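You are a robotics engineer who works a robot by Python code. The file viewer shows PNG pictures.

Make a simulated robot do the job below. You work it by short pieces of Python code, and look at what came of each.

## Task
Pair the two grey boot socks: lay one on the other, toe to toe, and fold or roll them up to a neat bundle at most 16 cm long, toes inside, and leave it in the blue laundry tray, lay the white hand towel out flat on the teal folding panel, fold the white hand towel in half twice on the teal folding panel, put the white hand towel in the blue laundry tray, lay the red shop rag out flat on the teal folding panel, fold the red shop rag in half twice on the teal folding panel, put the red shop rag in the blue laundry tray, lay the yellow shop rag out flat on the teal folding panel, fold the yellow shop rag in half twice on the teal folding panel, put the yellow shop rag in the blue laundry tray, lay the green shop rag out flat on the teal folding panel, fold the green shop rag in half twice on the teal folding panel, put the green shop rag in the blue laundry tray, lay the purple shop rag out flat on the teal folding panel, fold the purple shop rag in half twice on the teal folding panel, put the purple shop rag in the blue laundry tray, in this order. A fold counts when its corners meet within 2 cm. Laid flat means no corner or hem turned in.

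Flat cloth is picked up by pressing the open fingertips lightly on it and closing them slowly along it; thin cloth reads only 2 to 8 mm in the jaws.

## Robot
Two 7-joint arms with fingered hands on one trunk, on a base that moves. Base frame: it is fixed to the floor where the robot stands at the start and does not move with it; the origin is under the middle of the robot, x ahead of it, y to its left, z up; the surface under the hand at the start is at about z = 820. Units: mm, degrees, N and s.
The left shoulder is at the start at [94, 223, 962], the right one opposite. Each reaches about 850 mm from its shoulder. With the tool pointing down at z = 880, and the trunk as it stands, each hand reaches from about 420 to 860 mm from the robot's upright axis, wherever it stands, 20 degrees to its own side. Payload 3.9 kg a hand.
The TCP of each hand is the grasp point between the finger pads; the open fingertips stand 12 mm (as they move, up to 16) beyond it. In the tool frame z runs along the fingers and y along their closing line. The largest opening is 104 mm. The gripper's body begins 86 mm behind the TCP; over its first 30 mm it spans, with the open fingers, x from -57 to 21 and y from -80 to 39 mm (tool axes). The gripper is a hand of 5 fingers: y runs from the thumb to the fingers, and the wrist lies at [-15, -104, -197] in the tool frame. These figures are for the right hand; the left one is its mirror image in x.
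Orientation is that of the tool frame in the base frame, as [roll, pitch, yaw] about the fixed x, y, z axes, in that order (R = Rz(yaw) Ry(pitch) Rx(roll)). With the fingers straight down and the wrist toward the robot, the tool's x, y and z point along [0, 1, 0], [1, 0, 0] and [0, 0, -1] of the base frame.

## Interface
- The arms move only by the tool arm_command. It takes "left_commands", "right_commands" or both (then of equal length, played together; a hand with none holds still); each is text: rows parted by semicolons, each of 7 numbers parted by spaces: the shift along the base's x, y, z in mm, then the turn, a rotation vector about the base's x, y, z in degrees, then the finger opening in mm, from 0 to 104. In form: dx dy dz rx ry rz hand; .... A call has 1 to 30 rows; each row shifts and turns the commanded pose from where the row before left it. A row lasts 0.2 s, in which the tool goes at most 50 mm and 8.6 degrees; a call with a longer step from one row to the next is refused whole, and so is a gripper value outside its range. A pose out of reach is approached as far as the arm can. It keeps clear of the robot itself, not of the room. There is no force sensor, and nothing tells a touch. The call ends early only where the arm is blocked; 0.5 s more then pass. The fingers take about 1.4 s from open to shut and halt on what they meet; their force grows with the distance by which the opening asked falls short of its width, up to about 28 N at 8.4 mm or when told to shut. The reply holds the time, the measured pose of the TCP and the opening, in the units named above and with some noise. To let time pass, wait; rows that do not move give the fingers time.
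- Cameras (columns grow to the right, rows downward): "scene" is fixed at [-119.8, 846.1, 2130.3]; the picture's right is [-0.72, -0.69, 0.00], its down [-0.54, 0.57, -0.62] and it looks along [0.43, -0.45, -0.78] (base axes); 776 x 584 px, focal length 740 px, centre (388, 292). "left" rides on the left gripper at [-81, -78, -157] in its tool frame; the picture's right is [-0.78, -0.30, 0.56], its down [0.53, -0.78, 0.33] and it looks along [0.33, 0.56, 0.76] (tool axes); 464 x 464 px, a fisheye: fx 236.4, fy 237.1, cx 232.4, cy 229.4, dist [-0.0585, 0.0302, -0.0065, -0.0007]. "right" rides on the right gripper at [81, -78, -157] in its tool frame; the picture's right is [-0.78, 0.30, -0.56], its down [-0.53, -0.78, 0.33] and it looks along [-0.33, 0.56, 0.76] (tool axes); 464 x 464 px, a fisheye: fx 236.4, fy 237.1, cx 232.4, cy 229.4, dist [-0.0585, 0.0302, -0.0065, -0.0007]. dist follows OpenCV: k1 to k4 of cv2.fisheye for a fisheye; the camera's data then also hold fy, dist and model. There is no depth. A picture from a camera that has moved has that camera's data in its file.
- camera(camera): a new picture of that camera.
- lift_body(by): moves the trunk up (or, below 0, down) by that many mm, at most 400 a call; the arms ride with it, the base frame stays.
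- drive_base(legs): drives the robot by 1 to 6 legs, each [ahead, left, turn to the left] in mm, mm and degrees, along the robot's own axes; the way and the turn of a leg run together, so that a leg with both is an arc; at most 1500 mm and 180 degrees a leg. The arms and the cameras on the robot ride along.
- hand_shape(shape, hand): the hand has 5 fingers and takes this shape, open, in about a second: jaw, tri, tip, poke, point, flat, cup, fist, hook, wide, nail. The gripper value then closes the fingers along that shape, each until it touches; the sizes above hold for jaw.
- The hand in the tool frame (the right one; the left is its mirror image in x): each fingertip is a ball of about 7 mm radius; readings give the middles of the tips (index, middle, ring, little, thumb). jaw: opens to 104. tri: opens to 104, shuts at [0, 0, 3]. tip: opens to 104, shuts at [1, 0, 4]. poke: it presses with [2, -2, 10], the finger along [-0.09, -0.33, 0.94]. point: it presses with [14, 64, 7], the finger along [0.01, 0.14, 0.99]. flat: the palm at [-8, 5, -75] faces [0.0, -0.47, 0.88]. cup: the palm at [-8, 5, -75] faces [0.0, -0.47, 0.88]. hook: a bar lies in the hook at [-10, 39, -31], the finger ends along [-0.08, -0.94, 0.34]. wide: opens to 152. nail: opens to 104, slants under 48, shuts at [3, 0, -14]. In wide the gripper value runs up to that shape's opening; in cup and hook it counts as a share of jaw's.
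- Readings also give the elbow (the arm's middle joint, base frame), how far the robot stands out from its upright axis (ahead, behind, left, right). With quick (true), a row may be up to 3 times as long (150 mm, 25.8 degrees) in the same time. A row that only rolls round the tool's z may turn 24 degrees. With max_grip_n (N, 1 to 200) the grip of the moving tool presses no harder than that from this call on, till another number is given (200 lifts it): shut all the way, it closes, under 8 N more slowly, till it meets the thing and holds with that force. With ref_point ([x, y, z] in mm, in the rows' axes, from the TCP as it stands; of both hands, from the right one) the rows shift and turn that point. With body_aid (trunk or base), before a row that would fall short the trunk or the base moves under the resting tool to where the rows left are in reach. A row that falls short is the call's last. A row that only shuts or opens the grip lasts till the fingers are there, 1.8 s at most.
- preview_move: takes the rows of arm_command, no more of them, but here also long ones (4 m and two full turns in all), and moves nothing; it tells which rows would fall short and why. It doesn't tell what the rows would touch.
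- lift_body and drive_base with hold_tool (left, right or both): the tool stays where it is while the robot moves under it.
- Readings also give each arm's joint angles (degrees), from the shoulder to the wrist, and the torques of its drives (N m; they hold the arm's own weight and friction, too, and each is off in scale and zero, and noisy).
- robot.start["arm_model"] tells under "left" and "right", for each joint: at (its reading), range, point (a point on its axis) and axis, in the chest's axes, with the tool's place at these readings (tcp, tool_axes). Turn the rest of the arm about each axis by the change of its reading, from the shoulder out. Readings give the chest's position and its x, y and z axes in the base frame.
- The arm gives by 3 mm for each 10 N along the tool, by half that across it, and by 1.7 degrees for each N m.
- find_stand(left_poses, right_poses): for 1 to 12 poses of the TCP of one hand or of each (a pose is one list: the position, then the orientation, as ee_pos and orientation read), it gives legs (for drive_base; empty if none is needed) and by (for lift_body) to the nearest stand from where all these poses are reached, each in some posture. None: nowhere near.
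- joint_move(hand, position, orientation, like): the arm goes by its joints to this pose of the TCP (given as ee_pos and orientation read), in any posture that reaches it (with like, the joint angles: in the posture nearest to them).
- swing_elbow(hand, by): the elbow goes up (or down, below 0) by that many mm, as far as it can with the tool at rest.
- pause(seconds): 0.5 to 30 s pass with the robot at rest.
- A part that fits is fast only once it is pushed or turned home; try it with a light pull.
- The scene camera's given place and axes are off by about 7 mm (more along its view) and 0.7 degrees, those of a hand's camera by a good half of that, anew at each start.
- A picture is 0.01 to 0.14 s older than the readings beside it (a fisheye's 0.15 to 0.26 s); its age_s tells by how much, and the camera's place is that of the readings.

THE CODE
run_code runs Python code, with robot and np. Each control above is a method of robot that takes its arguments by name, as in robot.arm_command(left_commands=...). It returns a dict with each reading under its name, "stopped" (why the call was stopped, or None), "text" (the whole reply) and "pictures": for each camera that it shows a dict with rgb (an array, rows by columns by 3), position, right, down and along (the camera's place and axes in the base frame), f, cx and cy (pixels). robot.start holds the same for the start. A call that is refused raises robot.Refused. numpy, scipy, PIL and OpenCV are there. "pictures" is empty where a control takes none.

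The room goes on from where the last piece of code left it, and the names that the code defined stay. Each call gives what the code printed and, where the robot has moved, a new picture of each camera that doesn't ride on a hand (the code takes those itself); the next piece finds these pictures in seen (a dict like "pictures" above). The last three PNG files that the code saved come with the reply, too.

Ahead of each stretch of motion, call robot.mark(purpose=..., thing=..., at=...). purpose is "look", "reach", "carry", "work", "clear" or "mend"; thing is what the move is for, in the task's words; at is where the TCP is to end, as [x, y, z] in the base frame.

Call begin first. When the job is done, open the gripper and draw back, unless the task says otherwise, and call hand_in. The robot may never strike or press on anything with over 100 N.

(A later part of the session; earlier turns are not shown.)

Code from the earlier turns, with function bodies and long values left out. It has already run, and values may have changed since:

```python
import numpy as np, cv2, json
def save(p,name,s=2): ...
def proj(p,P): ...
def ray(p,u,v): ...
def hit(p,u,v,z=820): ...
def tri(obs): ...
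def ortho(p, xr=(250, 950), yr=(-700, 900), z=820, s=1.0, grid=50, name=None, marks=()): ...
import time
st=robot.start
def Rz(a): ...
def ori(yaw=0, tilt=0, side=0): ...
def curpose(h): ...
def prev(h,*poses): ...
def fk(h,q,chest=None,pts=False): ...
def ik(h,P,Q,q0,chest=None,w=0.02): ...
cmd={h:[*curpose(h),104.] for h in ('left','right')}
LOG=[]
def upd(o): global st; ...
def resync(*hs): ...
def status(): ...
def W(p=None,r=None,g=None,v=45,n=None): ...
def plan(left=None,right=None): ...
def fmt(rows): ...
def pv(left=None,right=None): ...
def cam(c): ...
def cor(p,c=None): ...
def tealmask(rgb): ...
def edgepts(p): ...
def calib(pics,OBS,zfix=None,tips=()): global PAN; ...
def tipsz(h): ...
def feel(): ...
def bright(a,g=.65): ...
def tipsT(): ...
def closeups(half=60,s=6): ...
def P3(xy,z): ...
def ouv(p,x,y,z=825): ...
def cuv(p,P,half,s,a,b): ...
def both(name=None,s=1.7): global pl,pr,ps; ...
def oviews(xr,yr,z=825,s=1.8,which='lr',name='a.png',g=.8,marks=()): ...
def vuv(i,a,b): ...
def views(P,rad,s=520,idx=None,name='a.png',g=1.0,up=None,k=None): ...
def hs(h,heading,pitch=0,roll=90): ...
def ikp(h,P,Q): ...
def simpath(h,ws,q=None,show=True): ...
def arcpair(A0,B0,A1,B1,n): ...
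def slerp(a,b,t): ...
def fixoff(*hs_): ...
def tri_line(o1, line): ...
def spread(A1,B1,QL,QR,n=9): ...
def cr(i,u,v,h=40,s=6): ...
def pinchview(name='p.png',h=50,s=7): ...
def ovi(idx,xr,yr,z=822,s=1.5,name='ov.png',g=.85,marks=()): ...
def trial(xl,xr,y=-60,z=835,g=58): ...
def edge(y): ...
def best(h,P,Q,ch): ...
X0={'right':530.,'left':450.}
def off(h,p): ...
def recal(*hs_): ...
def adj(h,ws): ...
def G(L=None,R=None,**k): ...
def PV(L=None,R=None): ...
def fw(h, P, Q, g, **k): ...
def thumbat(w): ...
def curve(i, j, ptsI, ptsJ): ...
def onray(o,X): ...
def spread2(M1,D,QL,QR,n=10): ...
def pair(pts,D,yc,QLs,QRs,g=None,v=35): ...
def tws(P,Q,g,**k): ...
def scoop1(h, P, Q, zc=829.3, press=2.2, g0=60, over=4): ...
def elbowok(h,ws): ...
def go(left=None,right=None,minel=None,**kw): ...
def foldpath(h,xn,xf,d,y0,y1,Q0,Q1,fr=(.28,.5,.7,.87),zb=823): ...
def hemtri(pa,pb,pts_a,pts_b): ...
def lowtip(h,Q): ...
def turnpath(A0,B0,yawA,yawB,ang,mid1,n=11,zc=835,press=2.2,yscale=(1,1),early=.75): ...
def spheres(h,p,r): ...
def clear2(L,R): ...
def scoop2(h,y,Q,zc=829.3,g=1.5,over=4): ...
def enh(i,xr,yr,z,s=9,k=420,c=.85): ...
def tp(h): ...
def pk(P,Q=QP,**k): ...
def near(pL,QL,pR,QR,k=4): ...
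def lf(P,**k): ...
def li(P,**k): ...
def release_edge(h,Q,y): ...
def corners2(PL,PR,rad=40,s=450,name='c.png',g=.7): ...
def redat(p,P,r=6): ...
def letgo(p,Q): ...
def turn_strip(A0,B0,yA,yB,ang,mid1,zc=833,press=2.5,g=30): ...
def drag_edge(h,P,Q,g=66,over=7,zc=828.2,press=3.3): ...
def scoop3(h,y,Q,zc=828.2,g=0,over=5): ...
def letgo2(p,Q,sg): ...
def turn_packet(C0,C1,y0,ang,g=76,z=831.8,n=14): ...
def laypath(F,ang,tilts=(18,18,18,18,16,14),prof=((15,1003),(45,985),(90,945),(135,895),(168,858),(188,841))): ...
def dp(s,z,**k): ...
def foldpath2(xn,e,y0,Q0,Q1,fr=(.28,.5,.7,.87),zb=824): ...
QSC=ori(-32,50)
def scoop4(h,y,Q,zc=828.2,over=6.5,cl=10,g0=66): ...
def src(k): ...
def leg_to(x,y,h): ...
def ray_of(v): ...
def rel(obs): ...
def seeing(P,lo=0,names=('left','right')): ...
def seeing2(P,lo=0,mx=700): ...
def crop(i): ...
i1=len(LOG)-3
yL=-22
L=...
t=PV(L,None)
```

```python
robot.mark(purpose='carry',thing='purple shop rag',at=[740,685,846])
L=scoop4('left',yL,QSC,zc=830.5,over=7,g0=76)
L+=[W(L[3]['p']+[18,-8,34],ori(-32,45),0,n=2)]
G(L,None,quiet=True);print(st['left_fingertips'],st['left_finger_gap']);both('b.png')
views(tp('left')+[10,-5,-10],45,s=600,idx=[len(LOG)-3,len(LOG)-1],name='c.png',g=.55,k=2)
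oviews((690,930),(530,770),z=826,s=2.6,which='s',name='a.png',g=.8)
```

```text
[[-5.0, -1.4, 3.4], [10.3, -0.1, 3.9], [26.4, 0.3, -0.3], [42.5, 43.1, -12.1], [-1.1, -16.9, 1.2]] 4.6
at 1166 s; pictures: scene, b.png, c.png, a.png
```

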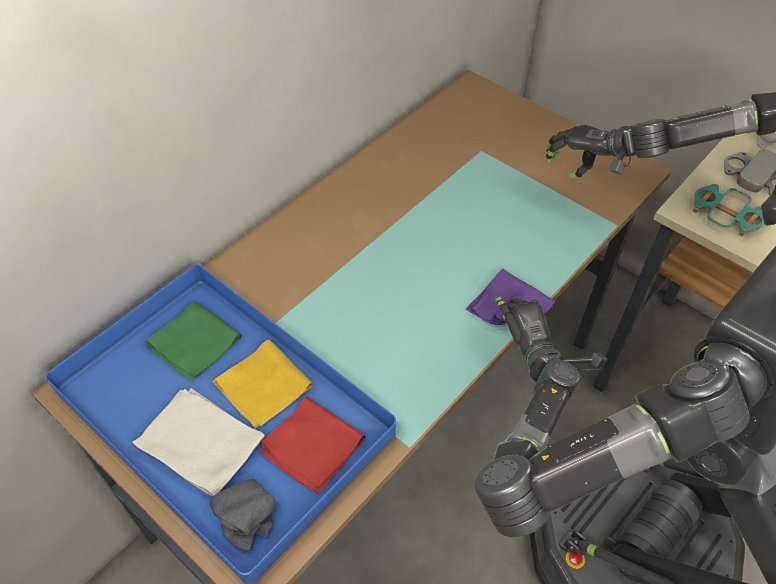

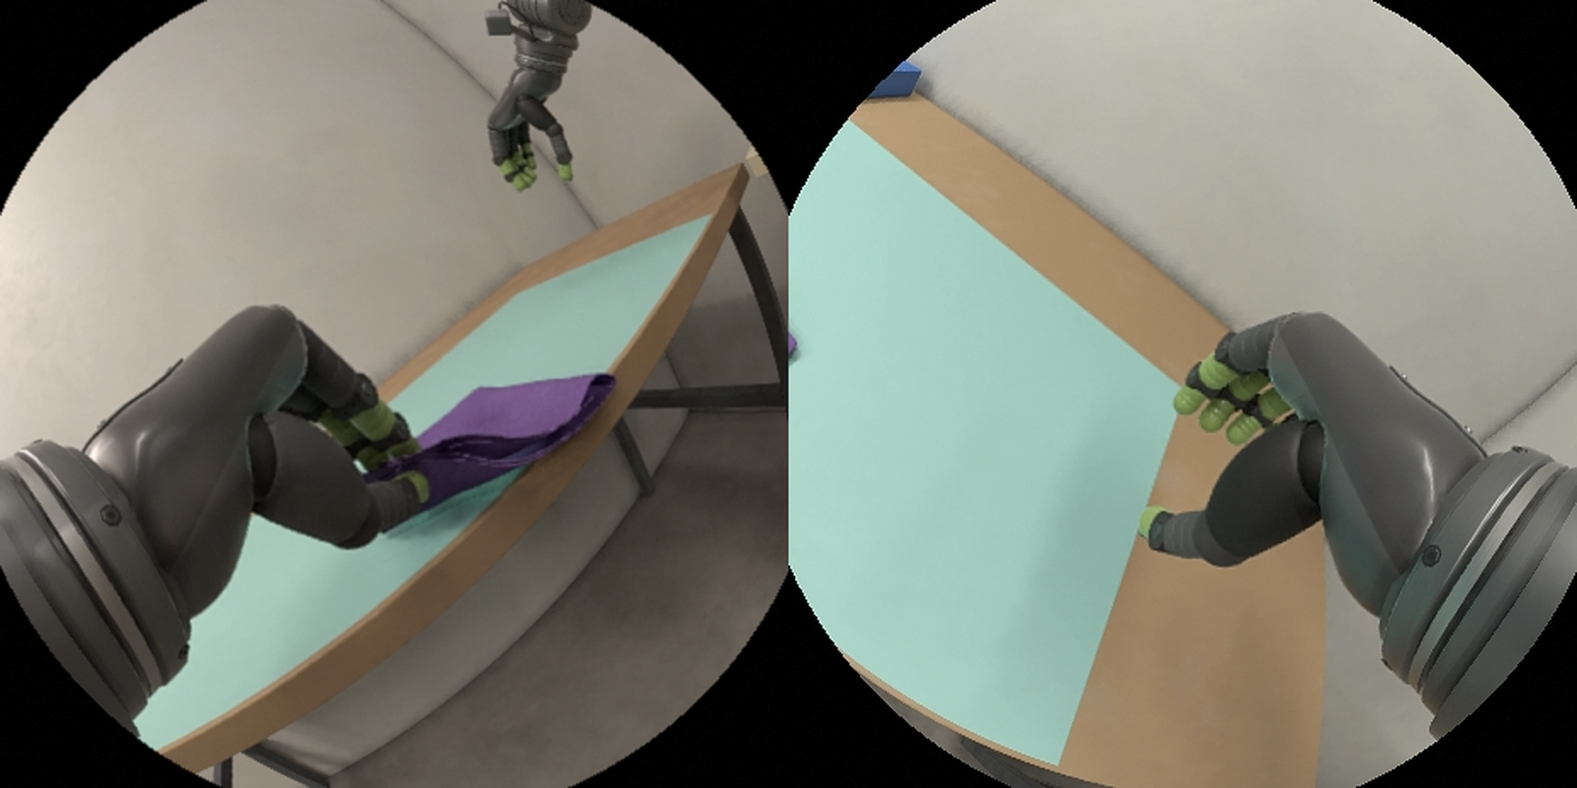

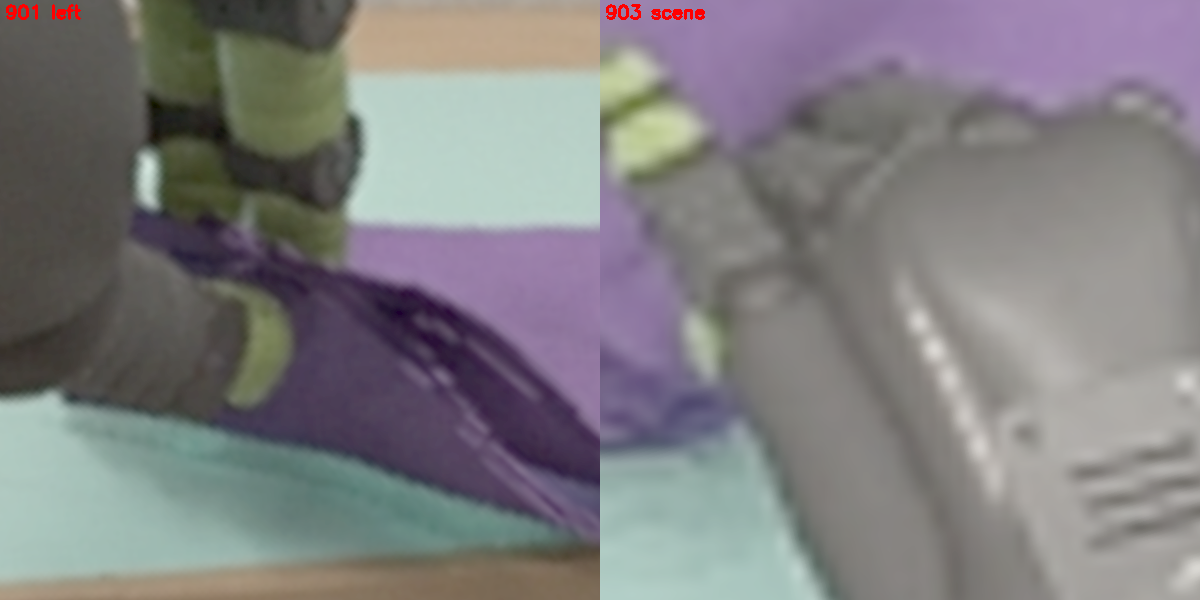

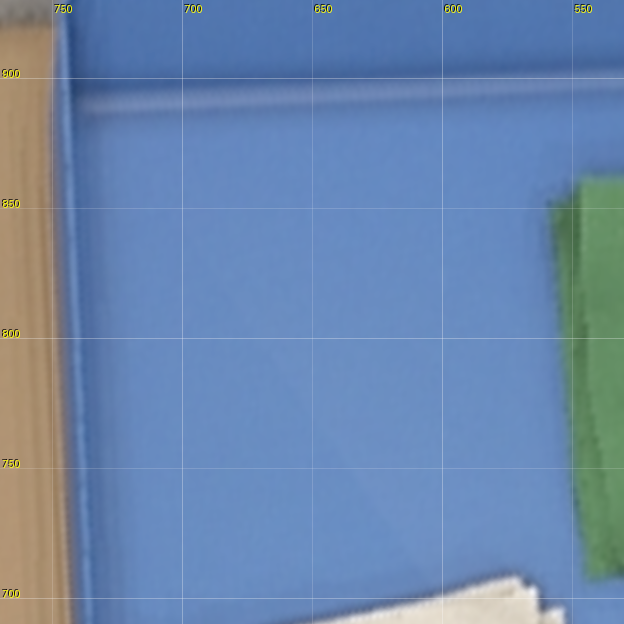

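```python
P883=cor(LOG[883]);print('cart foot',hit(P883,190/1.7,744/1.7,z=0).round())
P841=cor(LOG[841]);print('left table legs',hit(P841,335/1.7,752/1.7,z=0).round())
P842=cor(LOG[842]);print(hit(P842,(797-789)/1.7,404/1.7,z=0).round())
S=cor(LOG[903])
for z in (150,250): print(z,[hit(S,*uv,z=z).round().tolist()[:2] for uv in [(531,520),(545,480),(580,448),(640,438),(690,455)]])
print('left leg in scene',hit(S,153,543,z=0).round())
save(np.hstack([bright(LOG[i]['rgb'],.7) for i in (883,592,595)]),'a.png',1.15)
```

```text
cart foot [-977. 1785.    0.]
left table legs [898. 744.   0.]
[919. 751.   0.]
150 [[110.0, 15.0], [152.0, -106.0], [137.0, -258.0], [28.0, -407.0], [-107.0, -461.0]]
250 [[98.0, 57.0], [138.0, -59.0], [124.0, -202.0], [20.0, -344.0], [-108.0, -395.0]]
left leg in scene [876. 764.   0.]
at 1166 s; pictures: a.png
```

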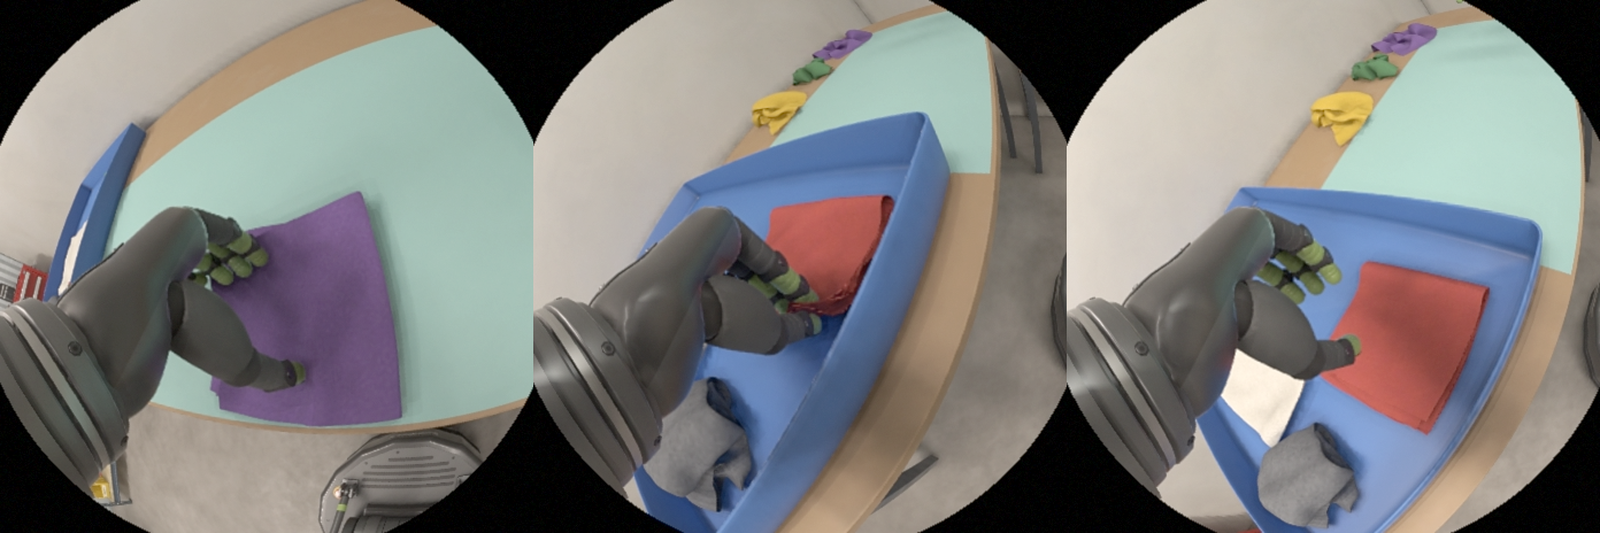

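```python
L=[W([342,-48,935],ori(-34,35),v=30),W([392,-48,1015],ori(-35,24),v=30),W([455,25,1080],ori(-22,22),v=35)]
t=PV(L,None);print(t);assert t=='every row is in reach'
G(L,None,quiet=True)
lg=leg_to(10,420,-16);print(lg)
o=upd(robot.drive_base(legs=[lg]));resync();print(o['stopped'],st['robot x, y, heading'])
for h in ('left','right'): X0[h]=cmd[h][0][0]
status();both('b.png')
E=np.array([725,683.]);H0=np.array([853,609.]);d=(H0-E)/np.linalg.norm(H0-E)
L=[W([828,604,1078],ori(-31,26),v=36),W([*H0,1040],ori(-30,28),v=20)]
L2=[W([*(E+d*r),z],ori(y_,t),v=26) for r,z,t,y_ in [(140,1000,27,-30),(119,975,24,-29),(87,940,20,-28),(50,895,18,-27)]]+[W([753,674,870],ori(-26,16),v=18),W([735,686,846],ori(-25,13),v=14)]
print(PV(L,None));print(PV(L+L2,None))
```

```text
left maxerr 0 min elbow z 1053 min wrist z 970 q [121, 50, -110, 107, 63, -40, 53] elbow [107.0, 334.0, 1241.0] wrist [302.0, 103.0, 1227.0]
every row is in reach
[53.3, 564.1, -16.0]
None [7.6, 414.7, -15.3]
left [ 600.3  408.7 1081. ] err [0. 0. 0.] ang 0.0 gap 0.7 elbow [349.0, 801.0, 1240.0] q [121, 51, -109, 109, 62, -41, 54]
right [506.6  12.1 952. ] err [0. 0. 0.] ang 0.0 gap 49.9 elbow [75.0, -116.0, 1184.0] q [109, 58, -117, 107, 39, -37, 71]
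left maxerr 0 min elbow z 1149 min wrist z 1167 q [95, 39, -85, 32, 121, -36, -39] elbow [399.0, 738.0, 1149.0] wrist [700.0, 714.0, 1167.0]
every row is in reach
left maxerr 0 min elbow z 1116 min wrist z 1016 q [87, 60, -104, 66, 105, -21, -12] elbow [335.0, 842.0, 1116.0] wrist [609.0, 761.0, 1016.0]
every row is in reach
at 1174 s; pictures: scene, b.png
```

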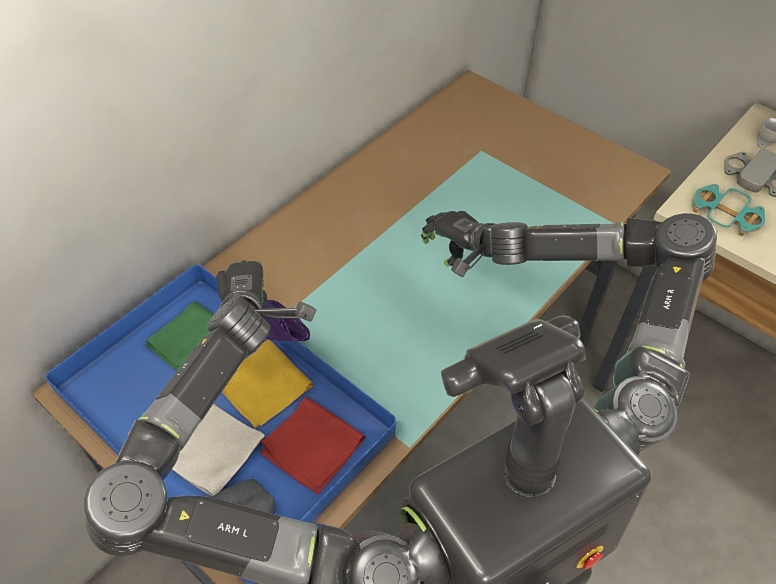

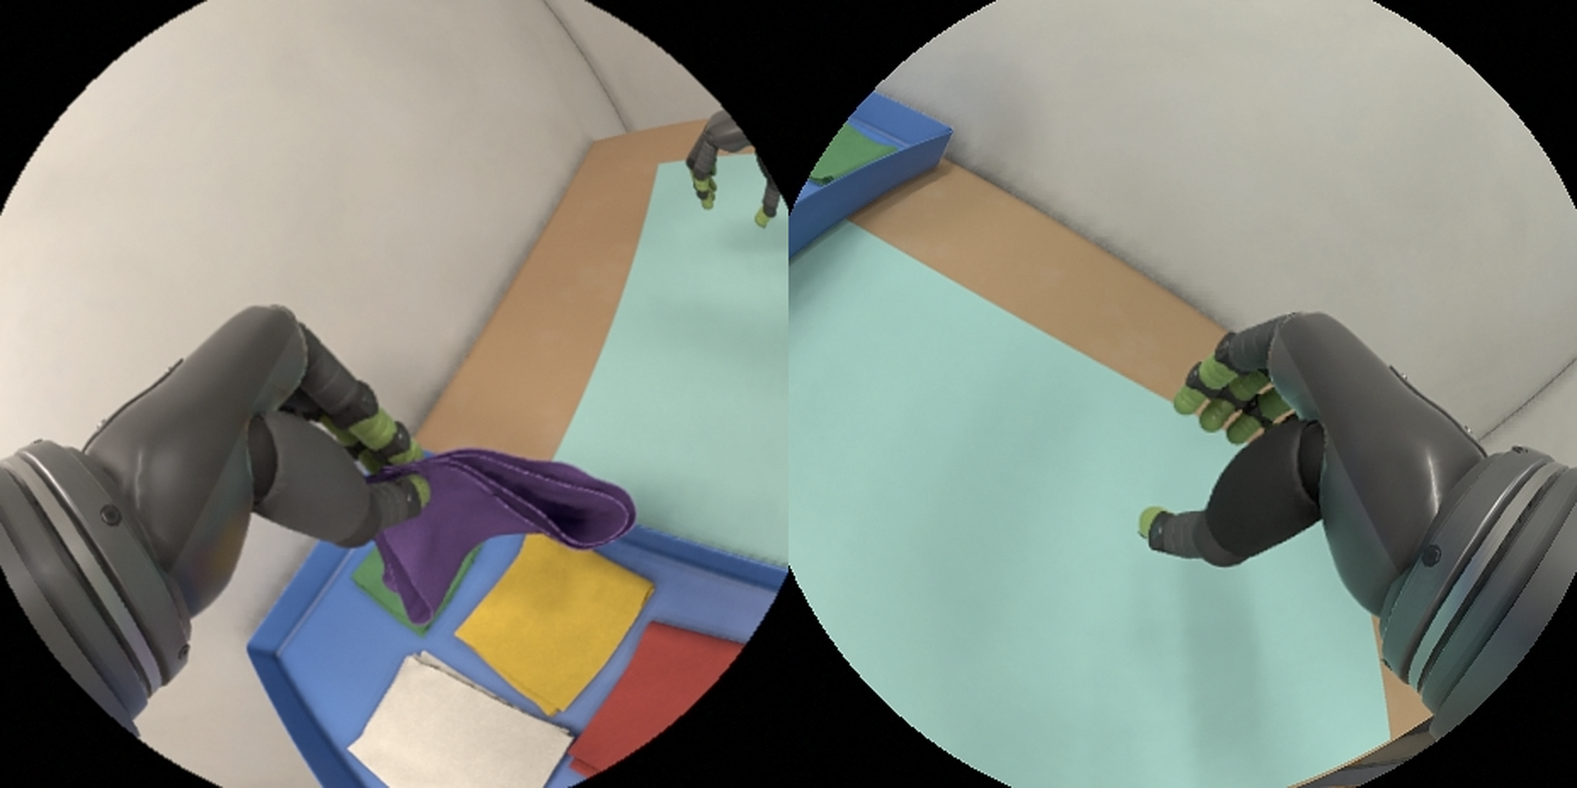

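```python
G(L,None,quiet=True);time.sleep(.5);both('b.png');status()
views([845,598,940],130,s=520,name='a.png',g=.6,k=3,up=[0,0,1]);print(len(LOG))
print(PV(L2,None))
```

```text
left [ 850.8  609.7 1040.1] err [-2.2  0.7 -2.3] ang 0.4 gap 0.0 elbow [395.0, 752.0, 1150.0] q [95, 42, -86, 37, 120, -34, -37]
right [506.7  12.3 952. ] err [0.1 0.2 0. ] ang 0.0 gap 49.9 elbow [78.0, -116.0, 1185.0] q [109, 59, -117, 107, 39, -37, 71]
910
left maxerr 0 min elbow z 1117 min wrist z 1016 q [88, 61, -105, 66, 106, -21, -13] elbow [335.0, 842.0, 1117.0] wrist [609.0, 761.0, 1016.0]
every row is in reach
at 1179 s; pictures: scene, b.png, a.png
```

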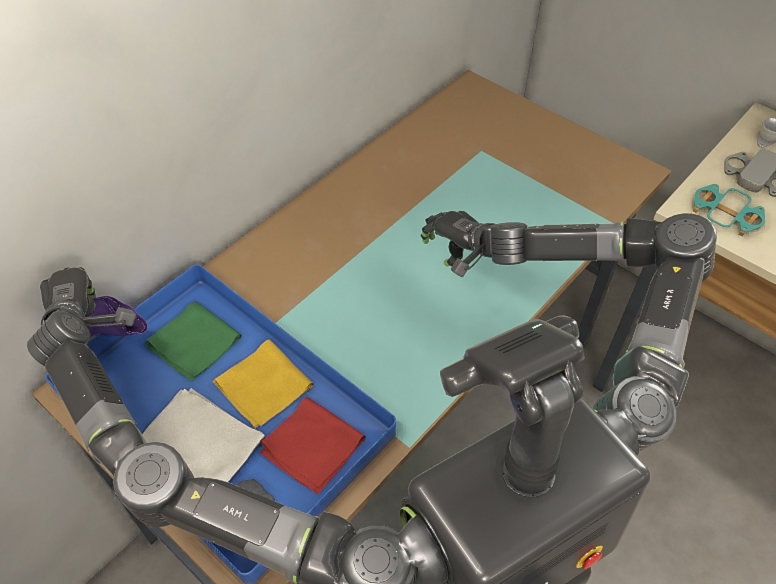

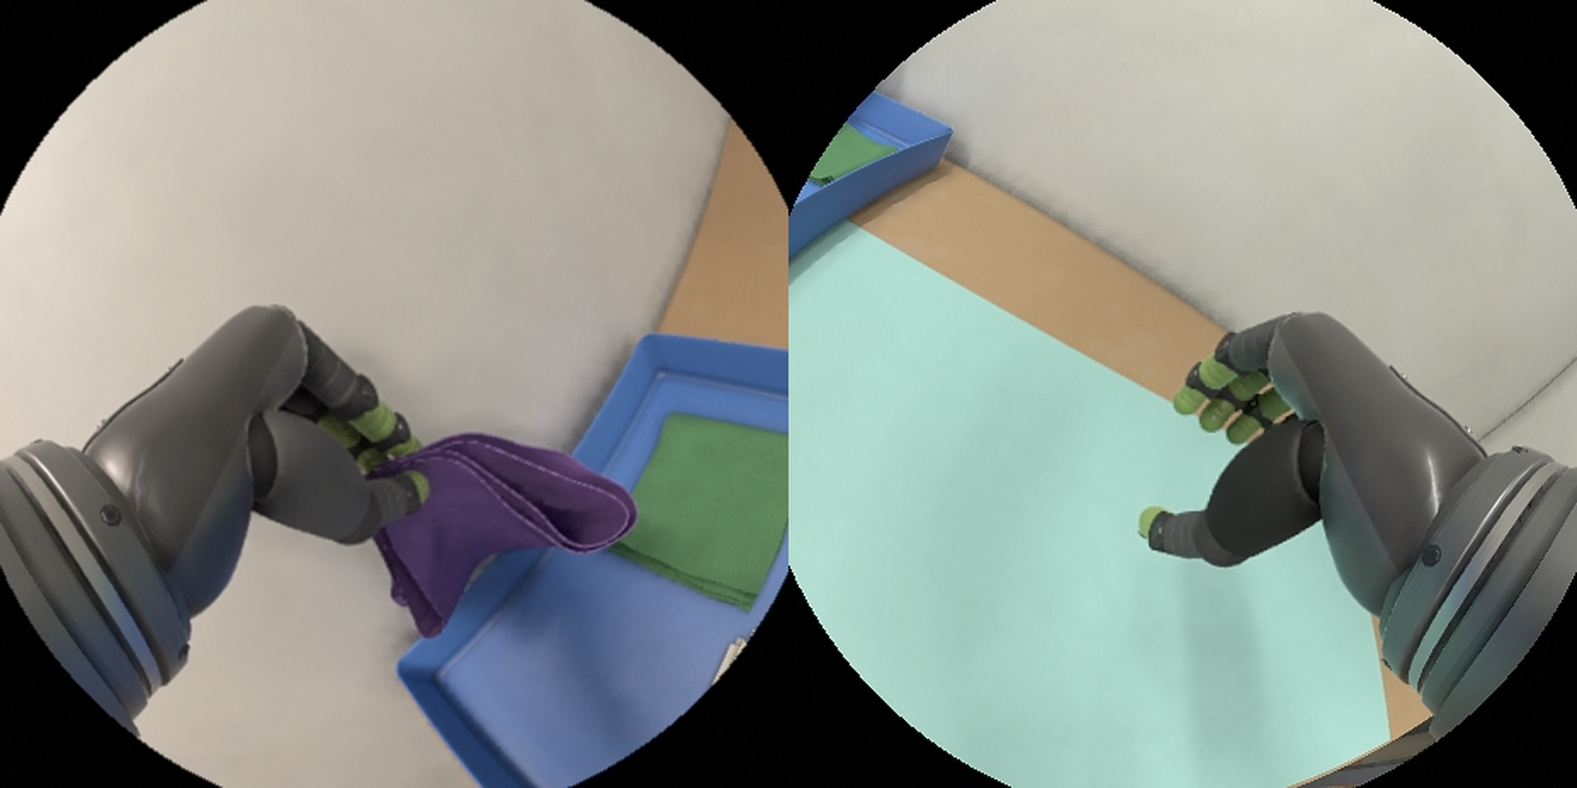

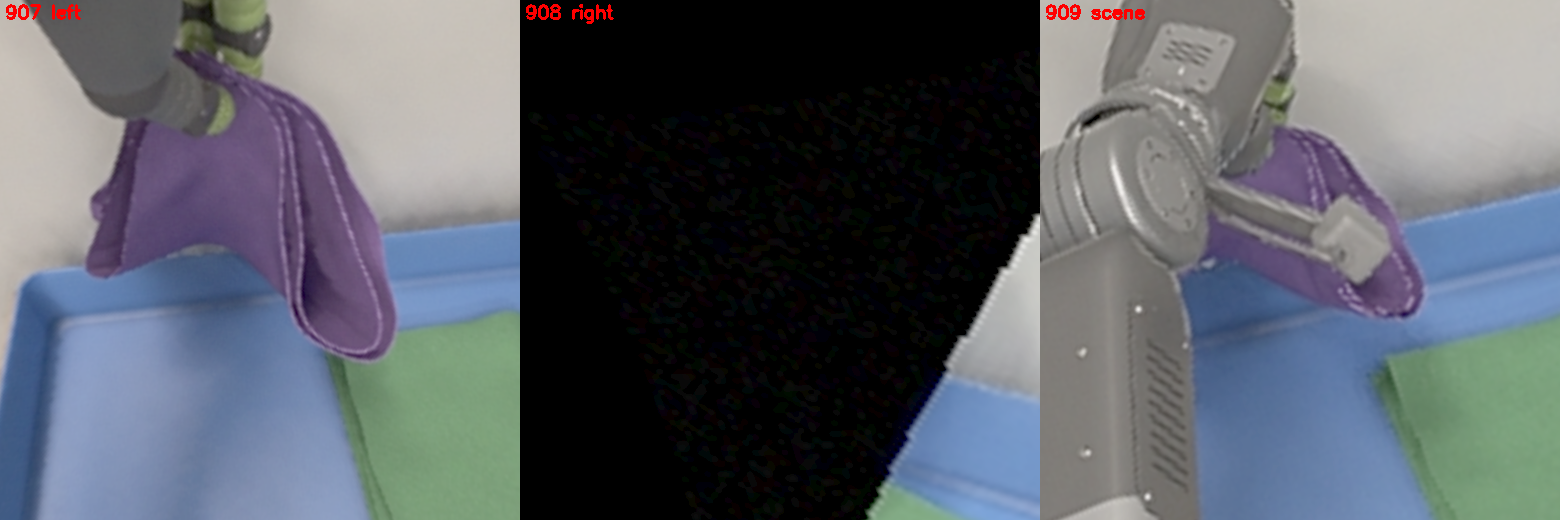

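```python
print('wing R',tri([vuv(907,370,360),vuv(909,1400,320)]))
L=[W([845,626,1003],ori(-29,27),v=22),W([826,636,975],ori(-28,24),v=26),W([800,650,940],ori(-27,20),v=26),W([768,666,895],ori(-26,18),v=26)]
t=PV(L,None);print(t);assert t=='every row is in reach'
G(L,None,quiet=True);both('b.png');status()
oviews((650,920),(500,780),z=828,s=2.4,which='ls',name='a.png',g=.6)
```

```text
wing R (array([770.3, 565.7, 973.1]), [1.4, 1.4])
left maxerr 0 min elbow z 1122 min wrist z 1052 q [89, 58, -101, 62, 109, -22, -17] elbow [347.0, 828.0, 1122.0] wrist [631.0, 750.0, 1052.0]
every row is in reach
left [764.4 667.7 895.2] err [-3.6  1.7 -1.4] ang 0.3 gap 0.0 elbow [340.0, 836.0, 1124.0] q [91, 59, -103, 64, 110, -21, -17]
right [506.8  12.4 952. ] err [0.2 0.3 0. ] ang 0.0 gap 49.9 elbow [78.0, -114.0, 1182.0] q [109, 58, -117, 107, 39, -37, 71]
at 1181 s; pictures: scene, b.png, a.png
```

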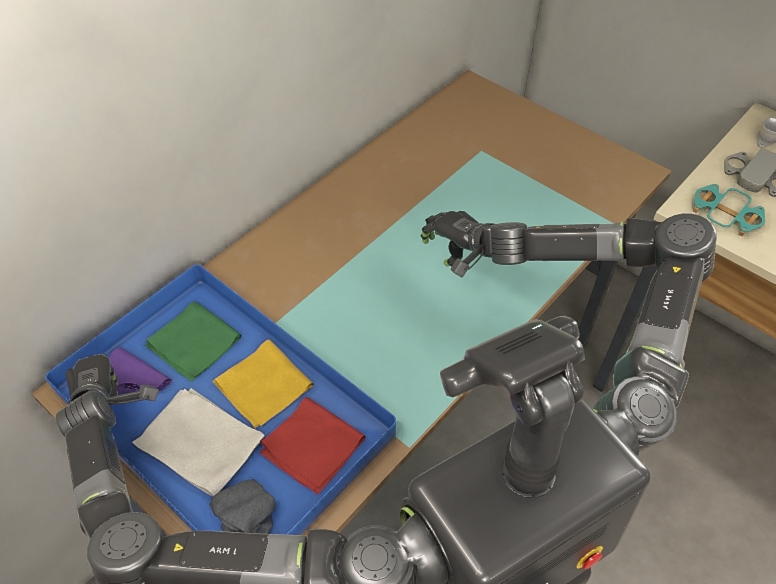

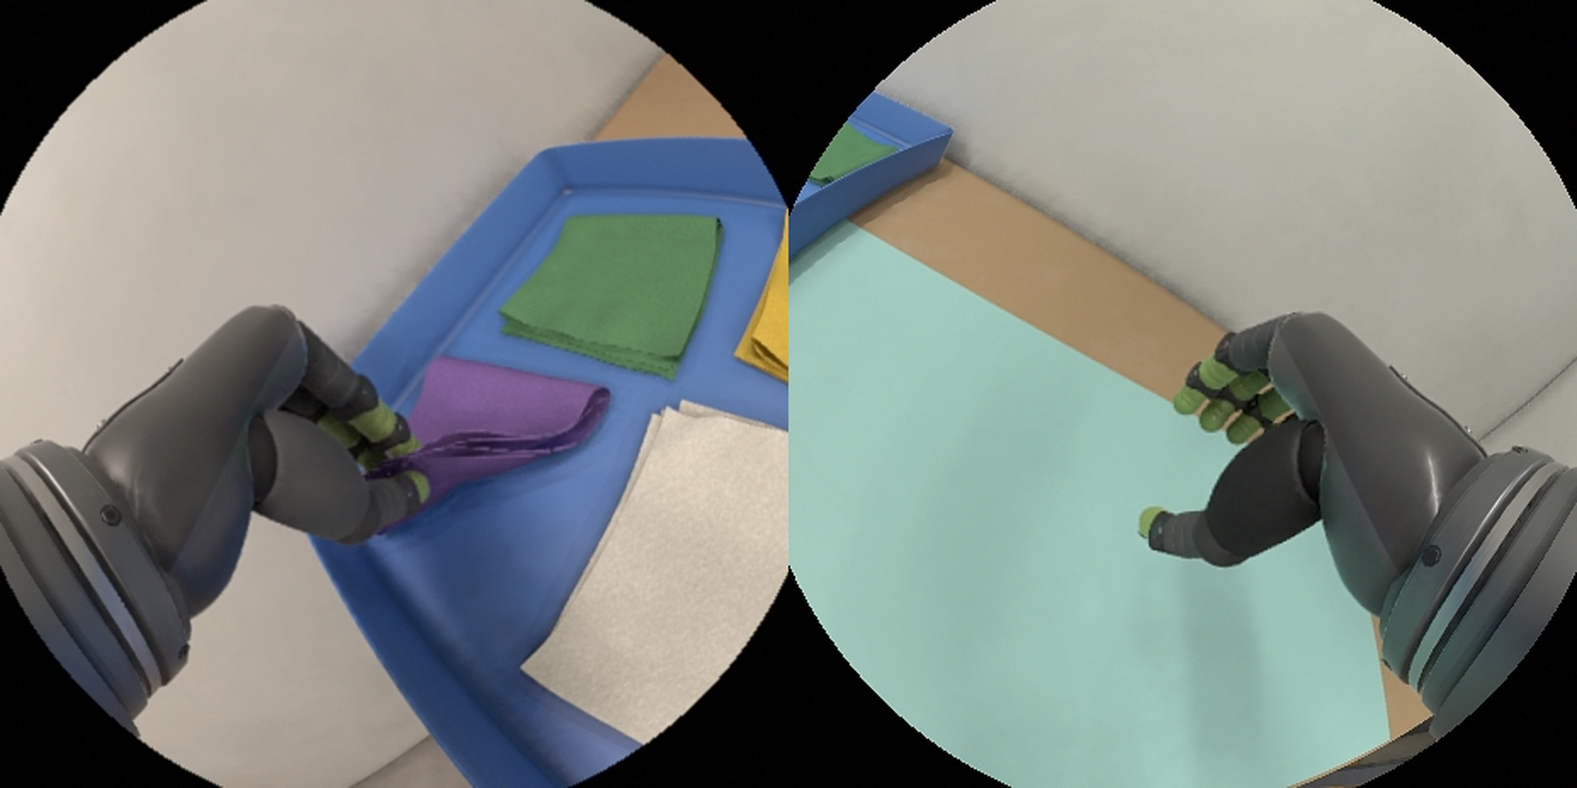

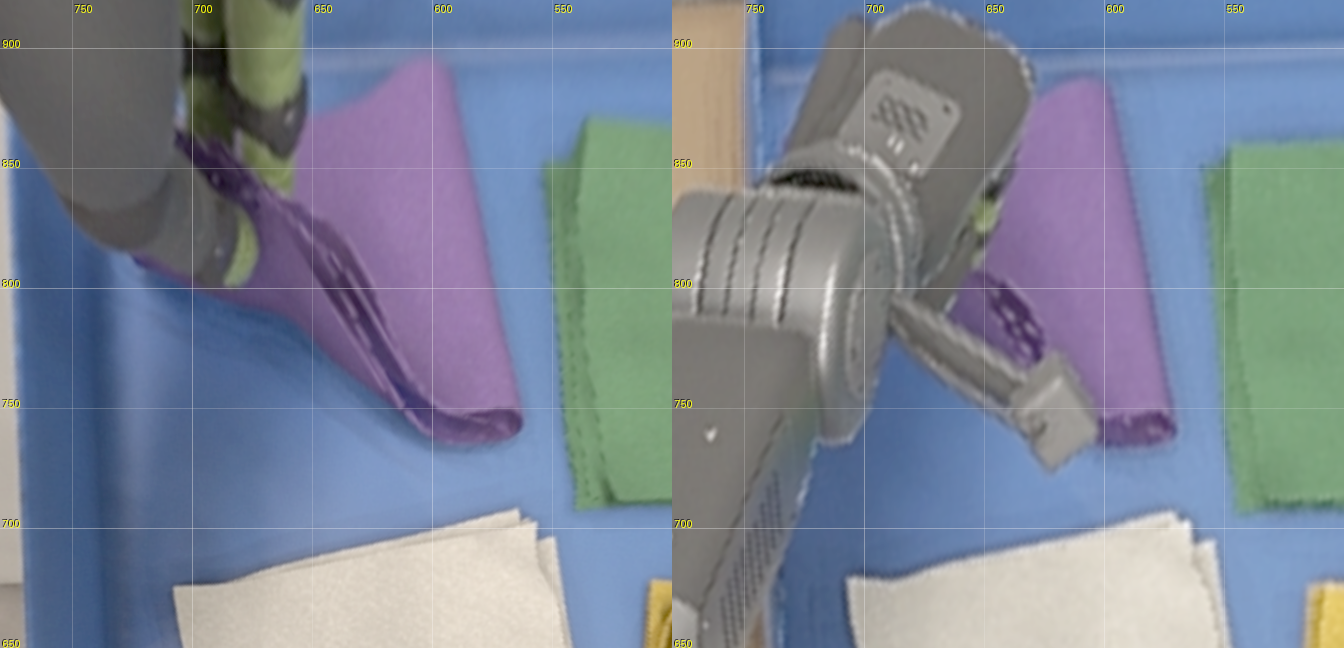

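```python
L=[W([754,674,870],ori(-26,16),v=18),W([739,681,847],ori(-25,13),v=14)]
t=PV(L,None);assert t=='every row is in reach'
G(L,None,quiet=True);both('b.png');status();print(tipsz('left').round(1))
oviews((650,920),(500,780),z=828,s=2.4,which='ls',name='a.png',g=.6)
```

```text
left maxerr 0 min elbow z 1120 min wrist z 1017 q [89, 59, -107, 65, 107, -20, -13] elbow [339.0, 837.0, 1120.0] wrist [613.0, 756.0, 1017.0]
left [737.4 680.1 848.1] err [-1.6 -0.9 -0.2] ang 0.2 gap 0.0 elbow [338.0, 840.0, 1124.0] q [90, 60, -109, 66, 107, -19, -12]
right [506.9  13.  952.7] err [0.3 0.9 0.7] ang 0.0 gap 49.9 elbow [77.0, -117.0, 1184.0] q [109, 58, -117, 106, 38, -37, 71]
[[736.3 674.3 845.2]
 [742.9 690.7 843.7]
 [748.8 703.9 848.5]
 [790.9 702.1 869.7]
 [722.7 686.3 841.7]]
at 1183 s; pictures: scene, b.png, a.png
```

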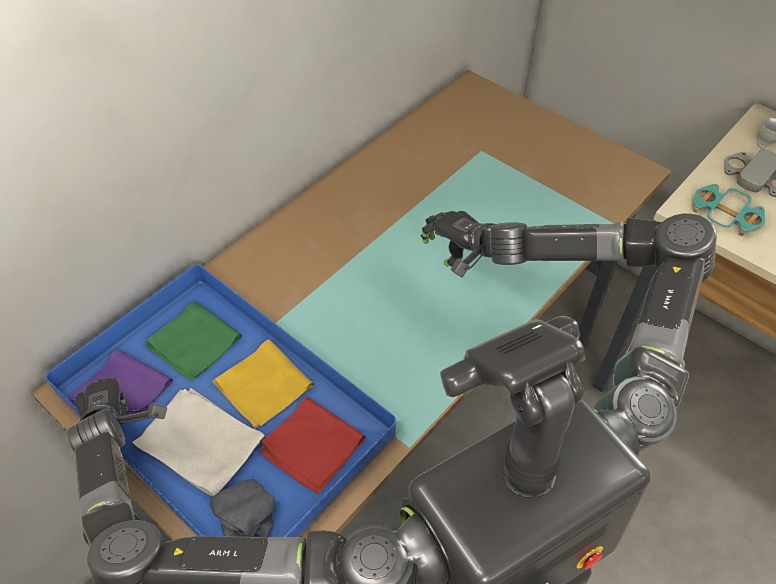

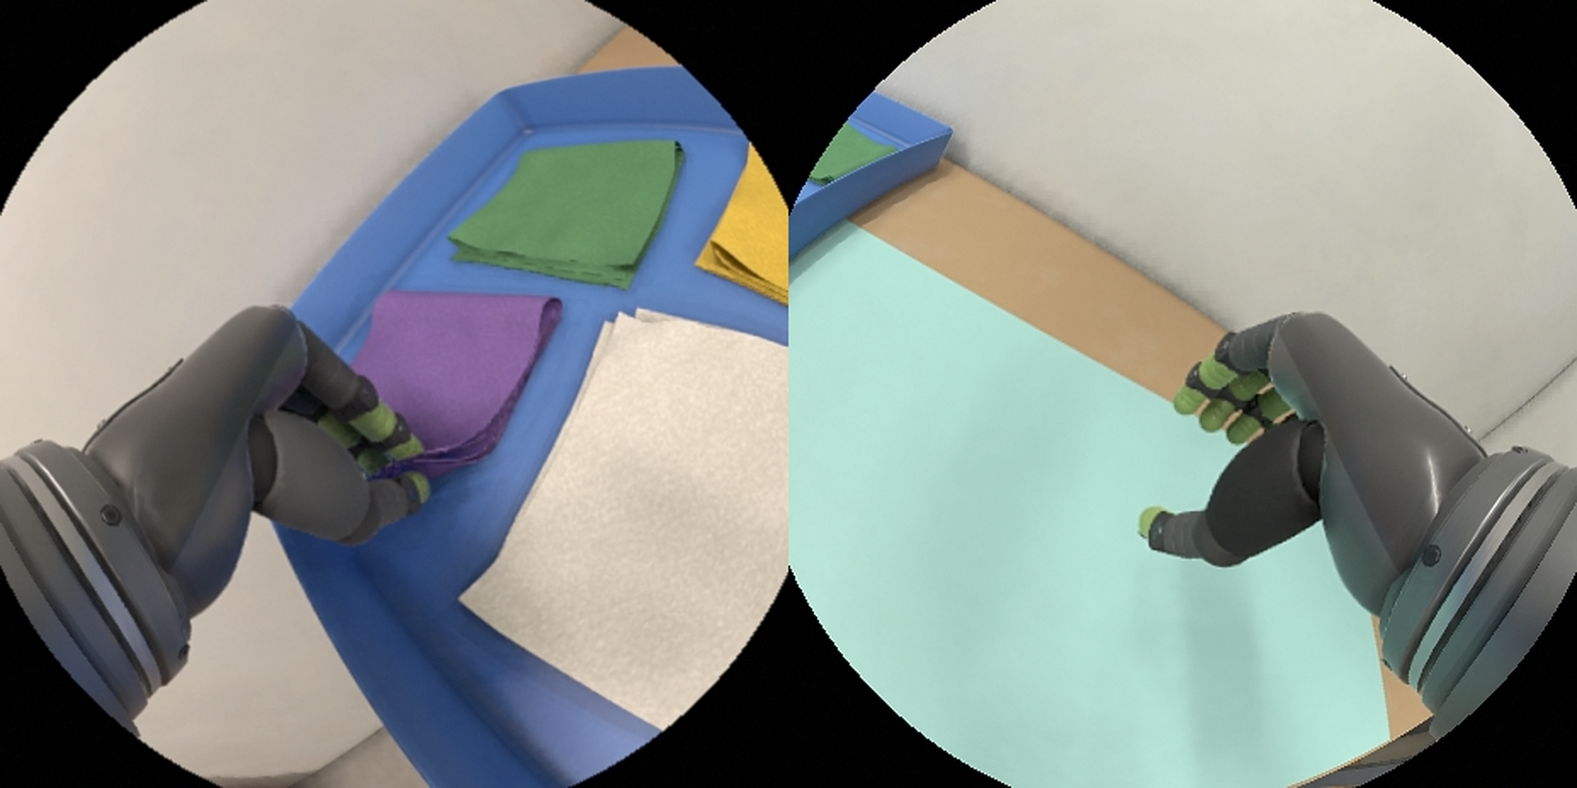

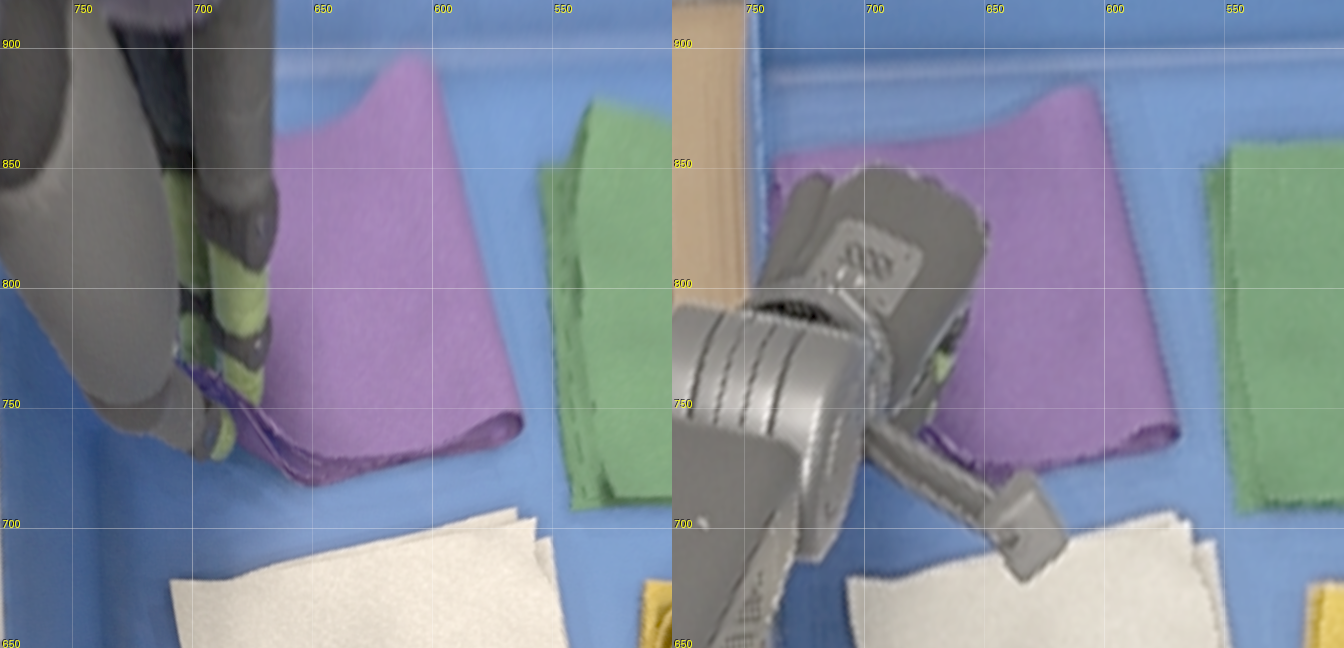

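```python
Q=cmd['left'][1];p=tp('left')+[-8,-5,-1]
G([W(p,Q,0,n=2)],None,quiet=True)
robot.mark(purpose='clear',thing='purple shop rag',at=[730,625,940])
F=p+Q.apply([2.5,3,3.6])+[0,0,-3]
L=[fw('left',F+Q.apply([0,4,0]),Q,0,n=1),fw('left',F+Q.apply([0,2,0])+[0,0,4],Q,16,n=2),fw('left',F+[0,0,22],Q,26,n=2),W([730,625,940],ori(-25,12),40,n=3)]
t=PV(L,None);assert t=='every row is in reach'
G(L,None,quiet=True);recal();both('b.png');print(len(LOG))
oviews((650,920),(500,780),z=828,s=2.4,which='ls',name='a.png',g=.6)
corners2([705,705,830],[852,730,830],rad=30,g=.55)
```

```text
left maxerr 0 min elbow z 1126 min wrist z 1013 q [105, 58, -115, 76, 91, -29, 11] elbow [342.0, 833.0, 1175.0] wrist [607.0, 699.0, 1112.0]
919
at 1186 s; pictures: scene, b.png, a.png, c.png
```

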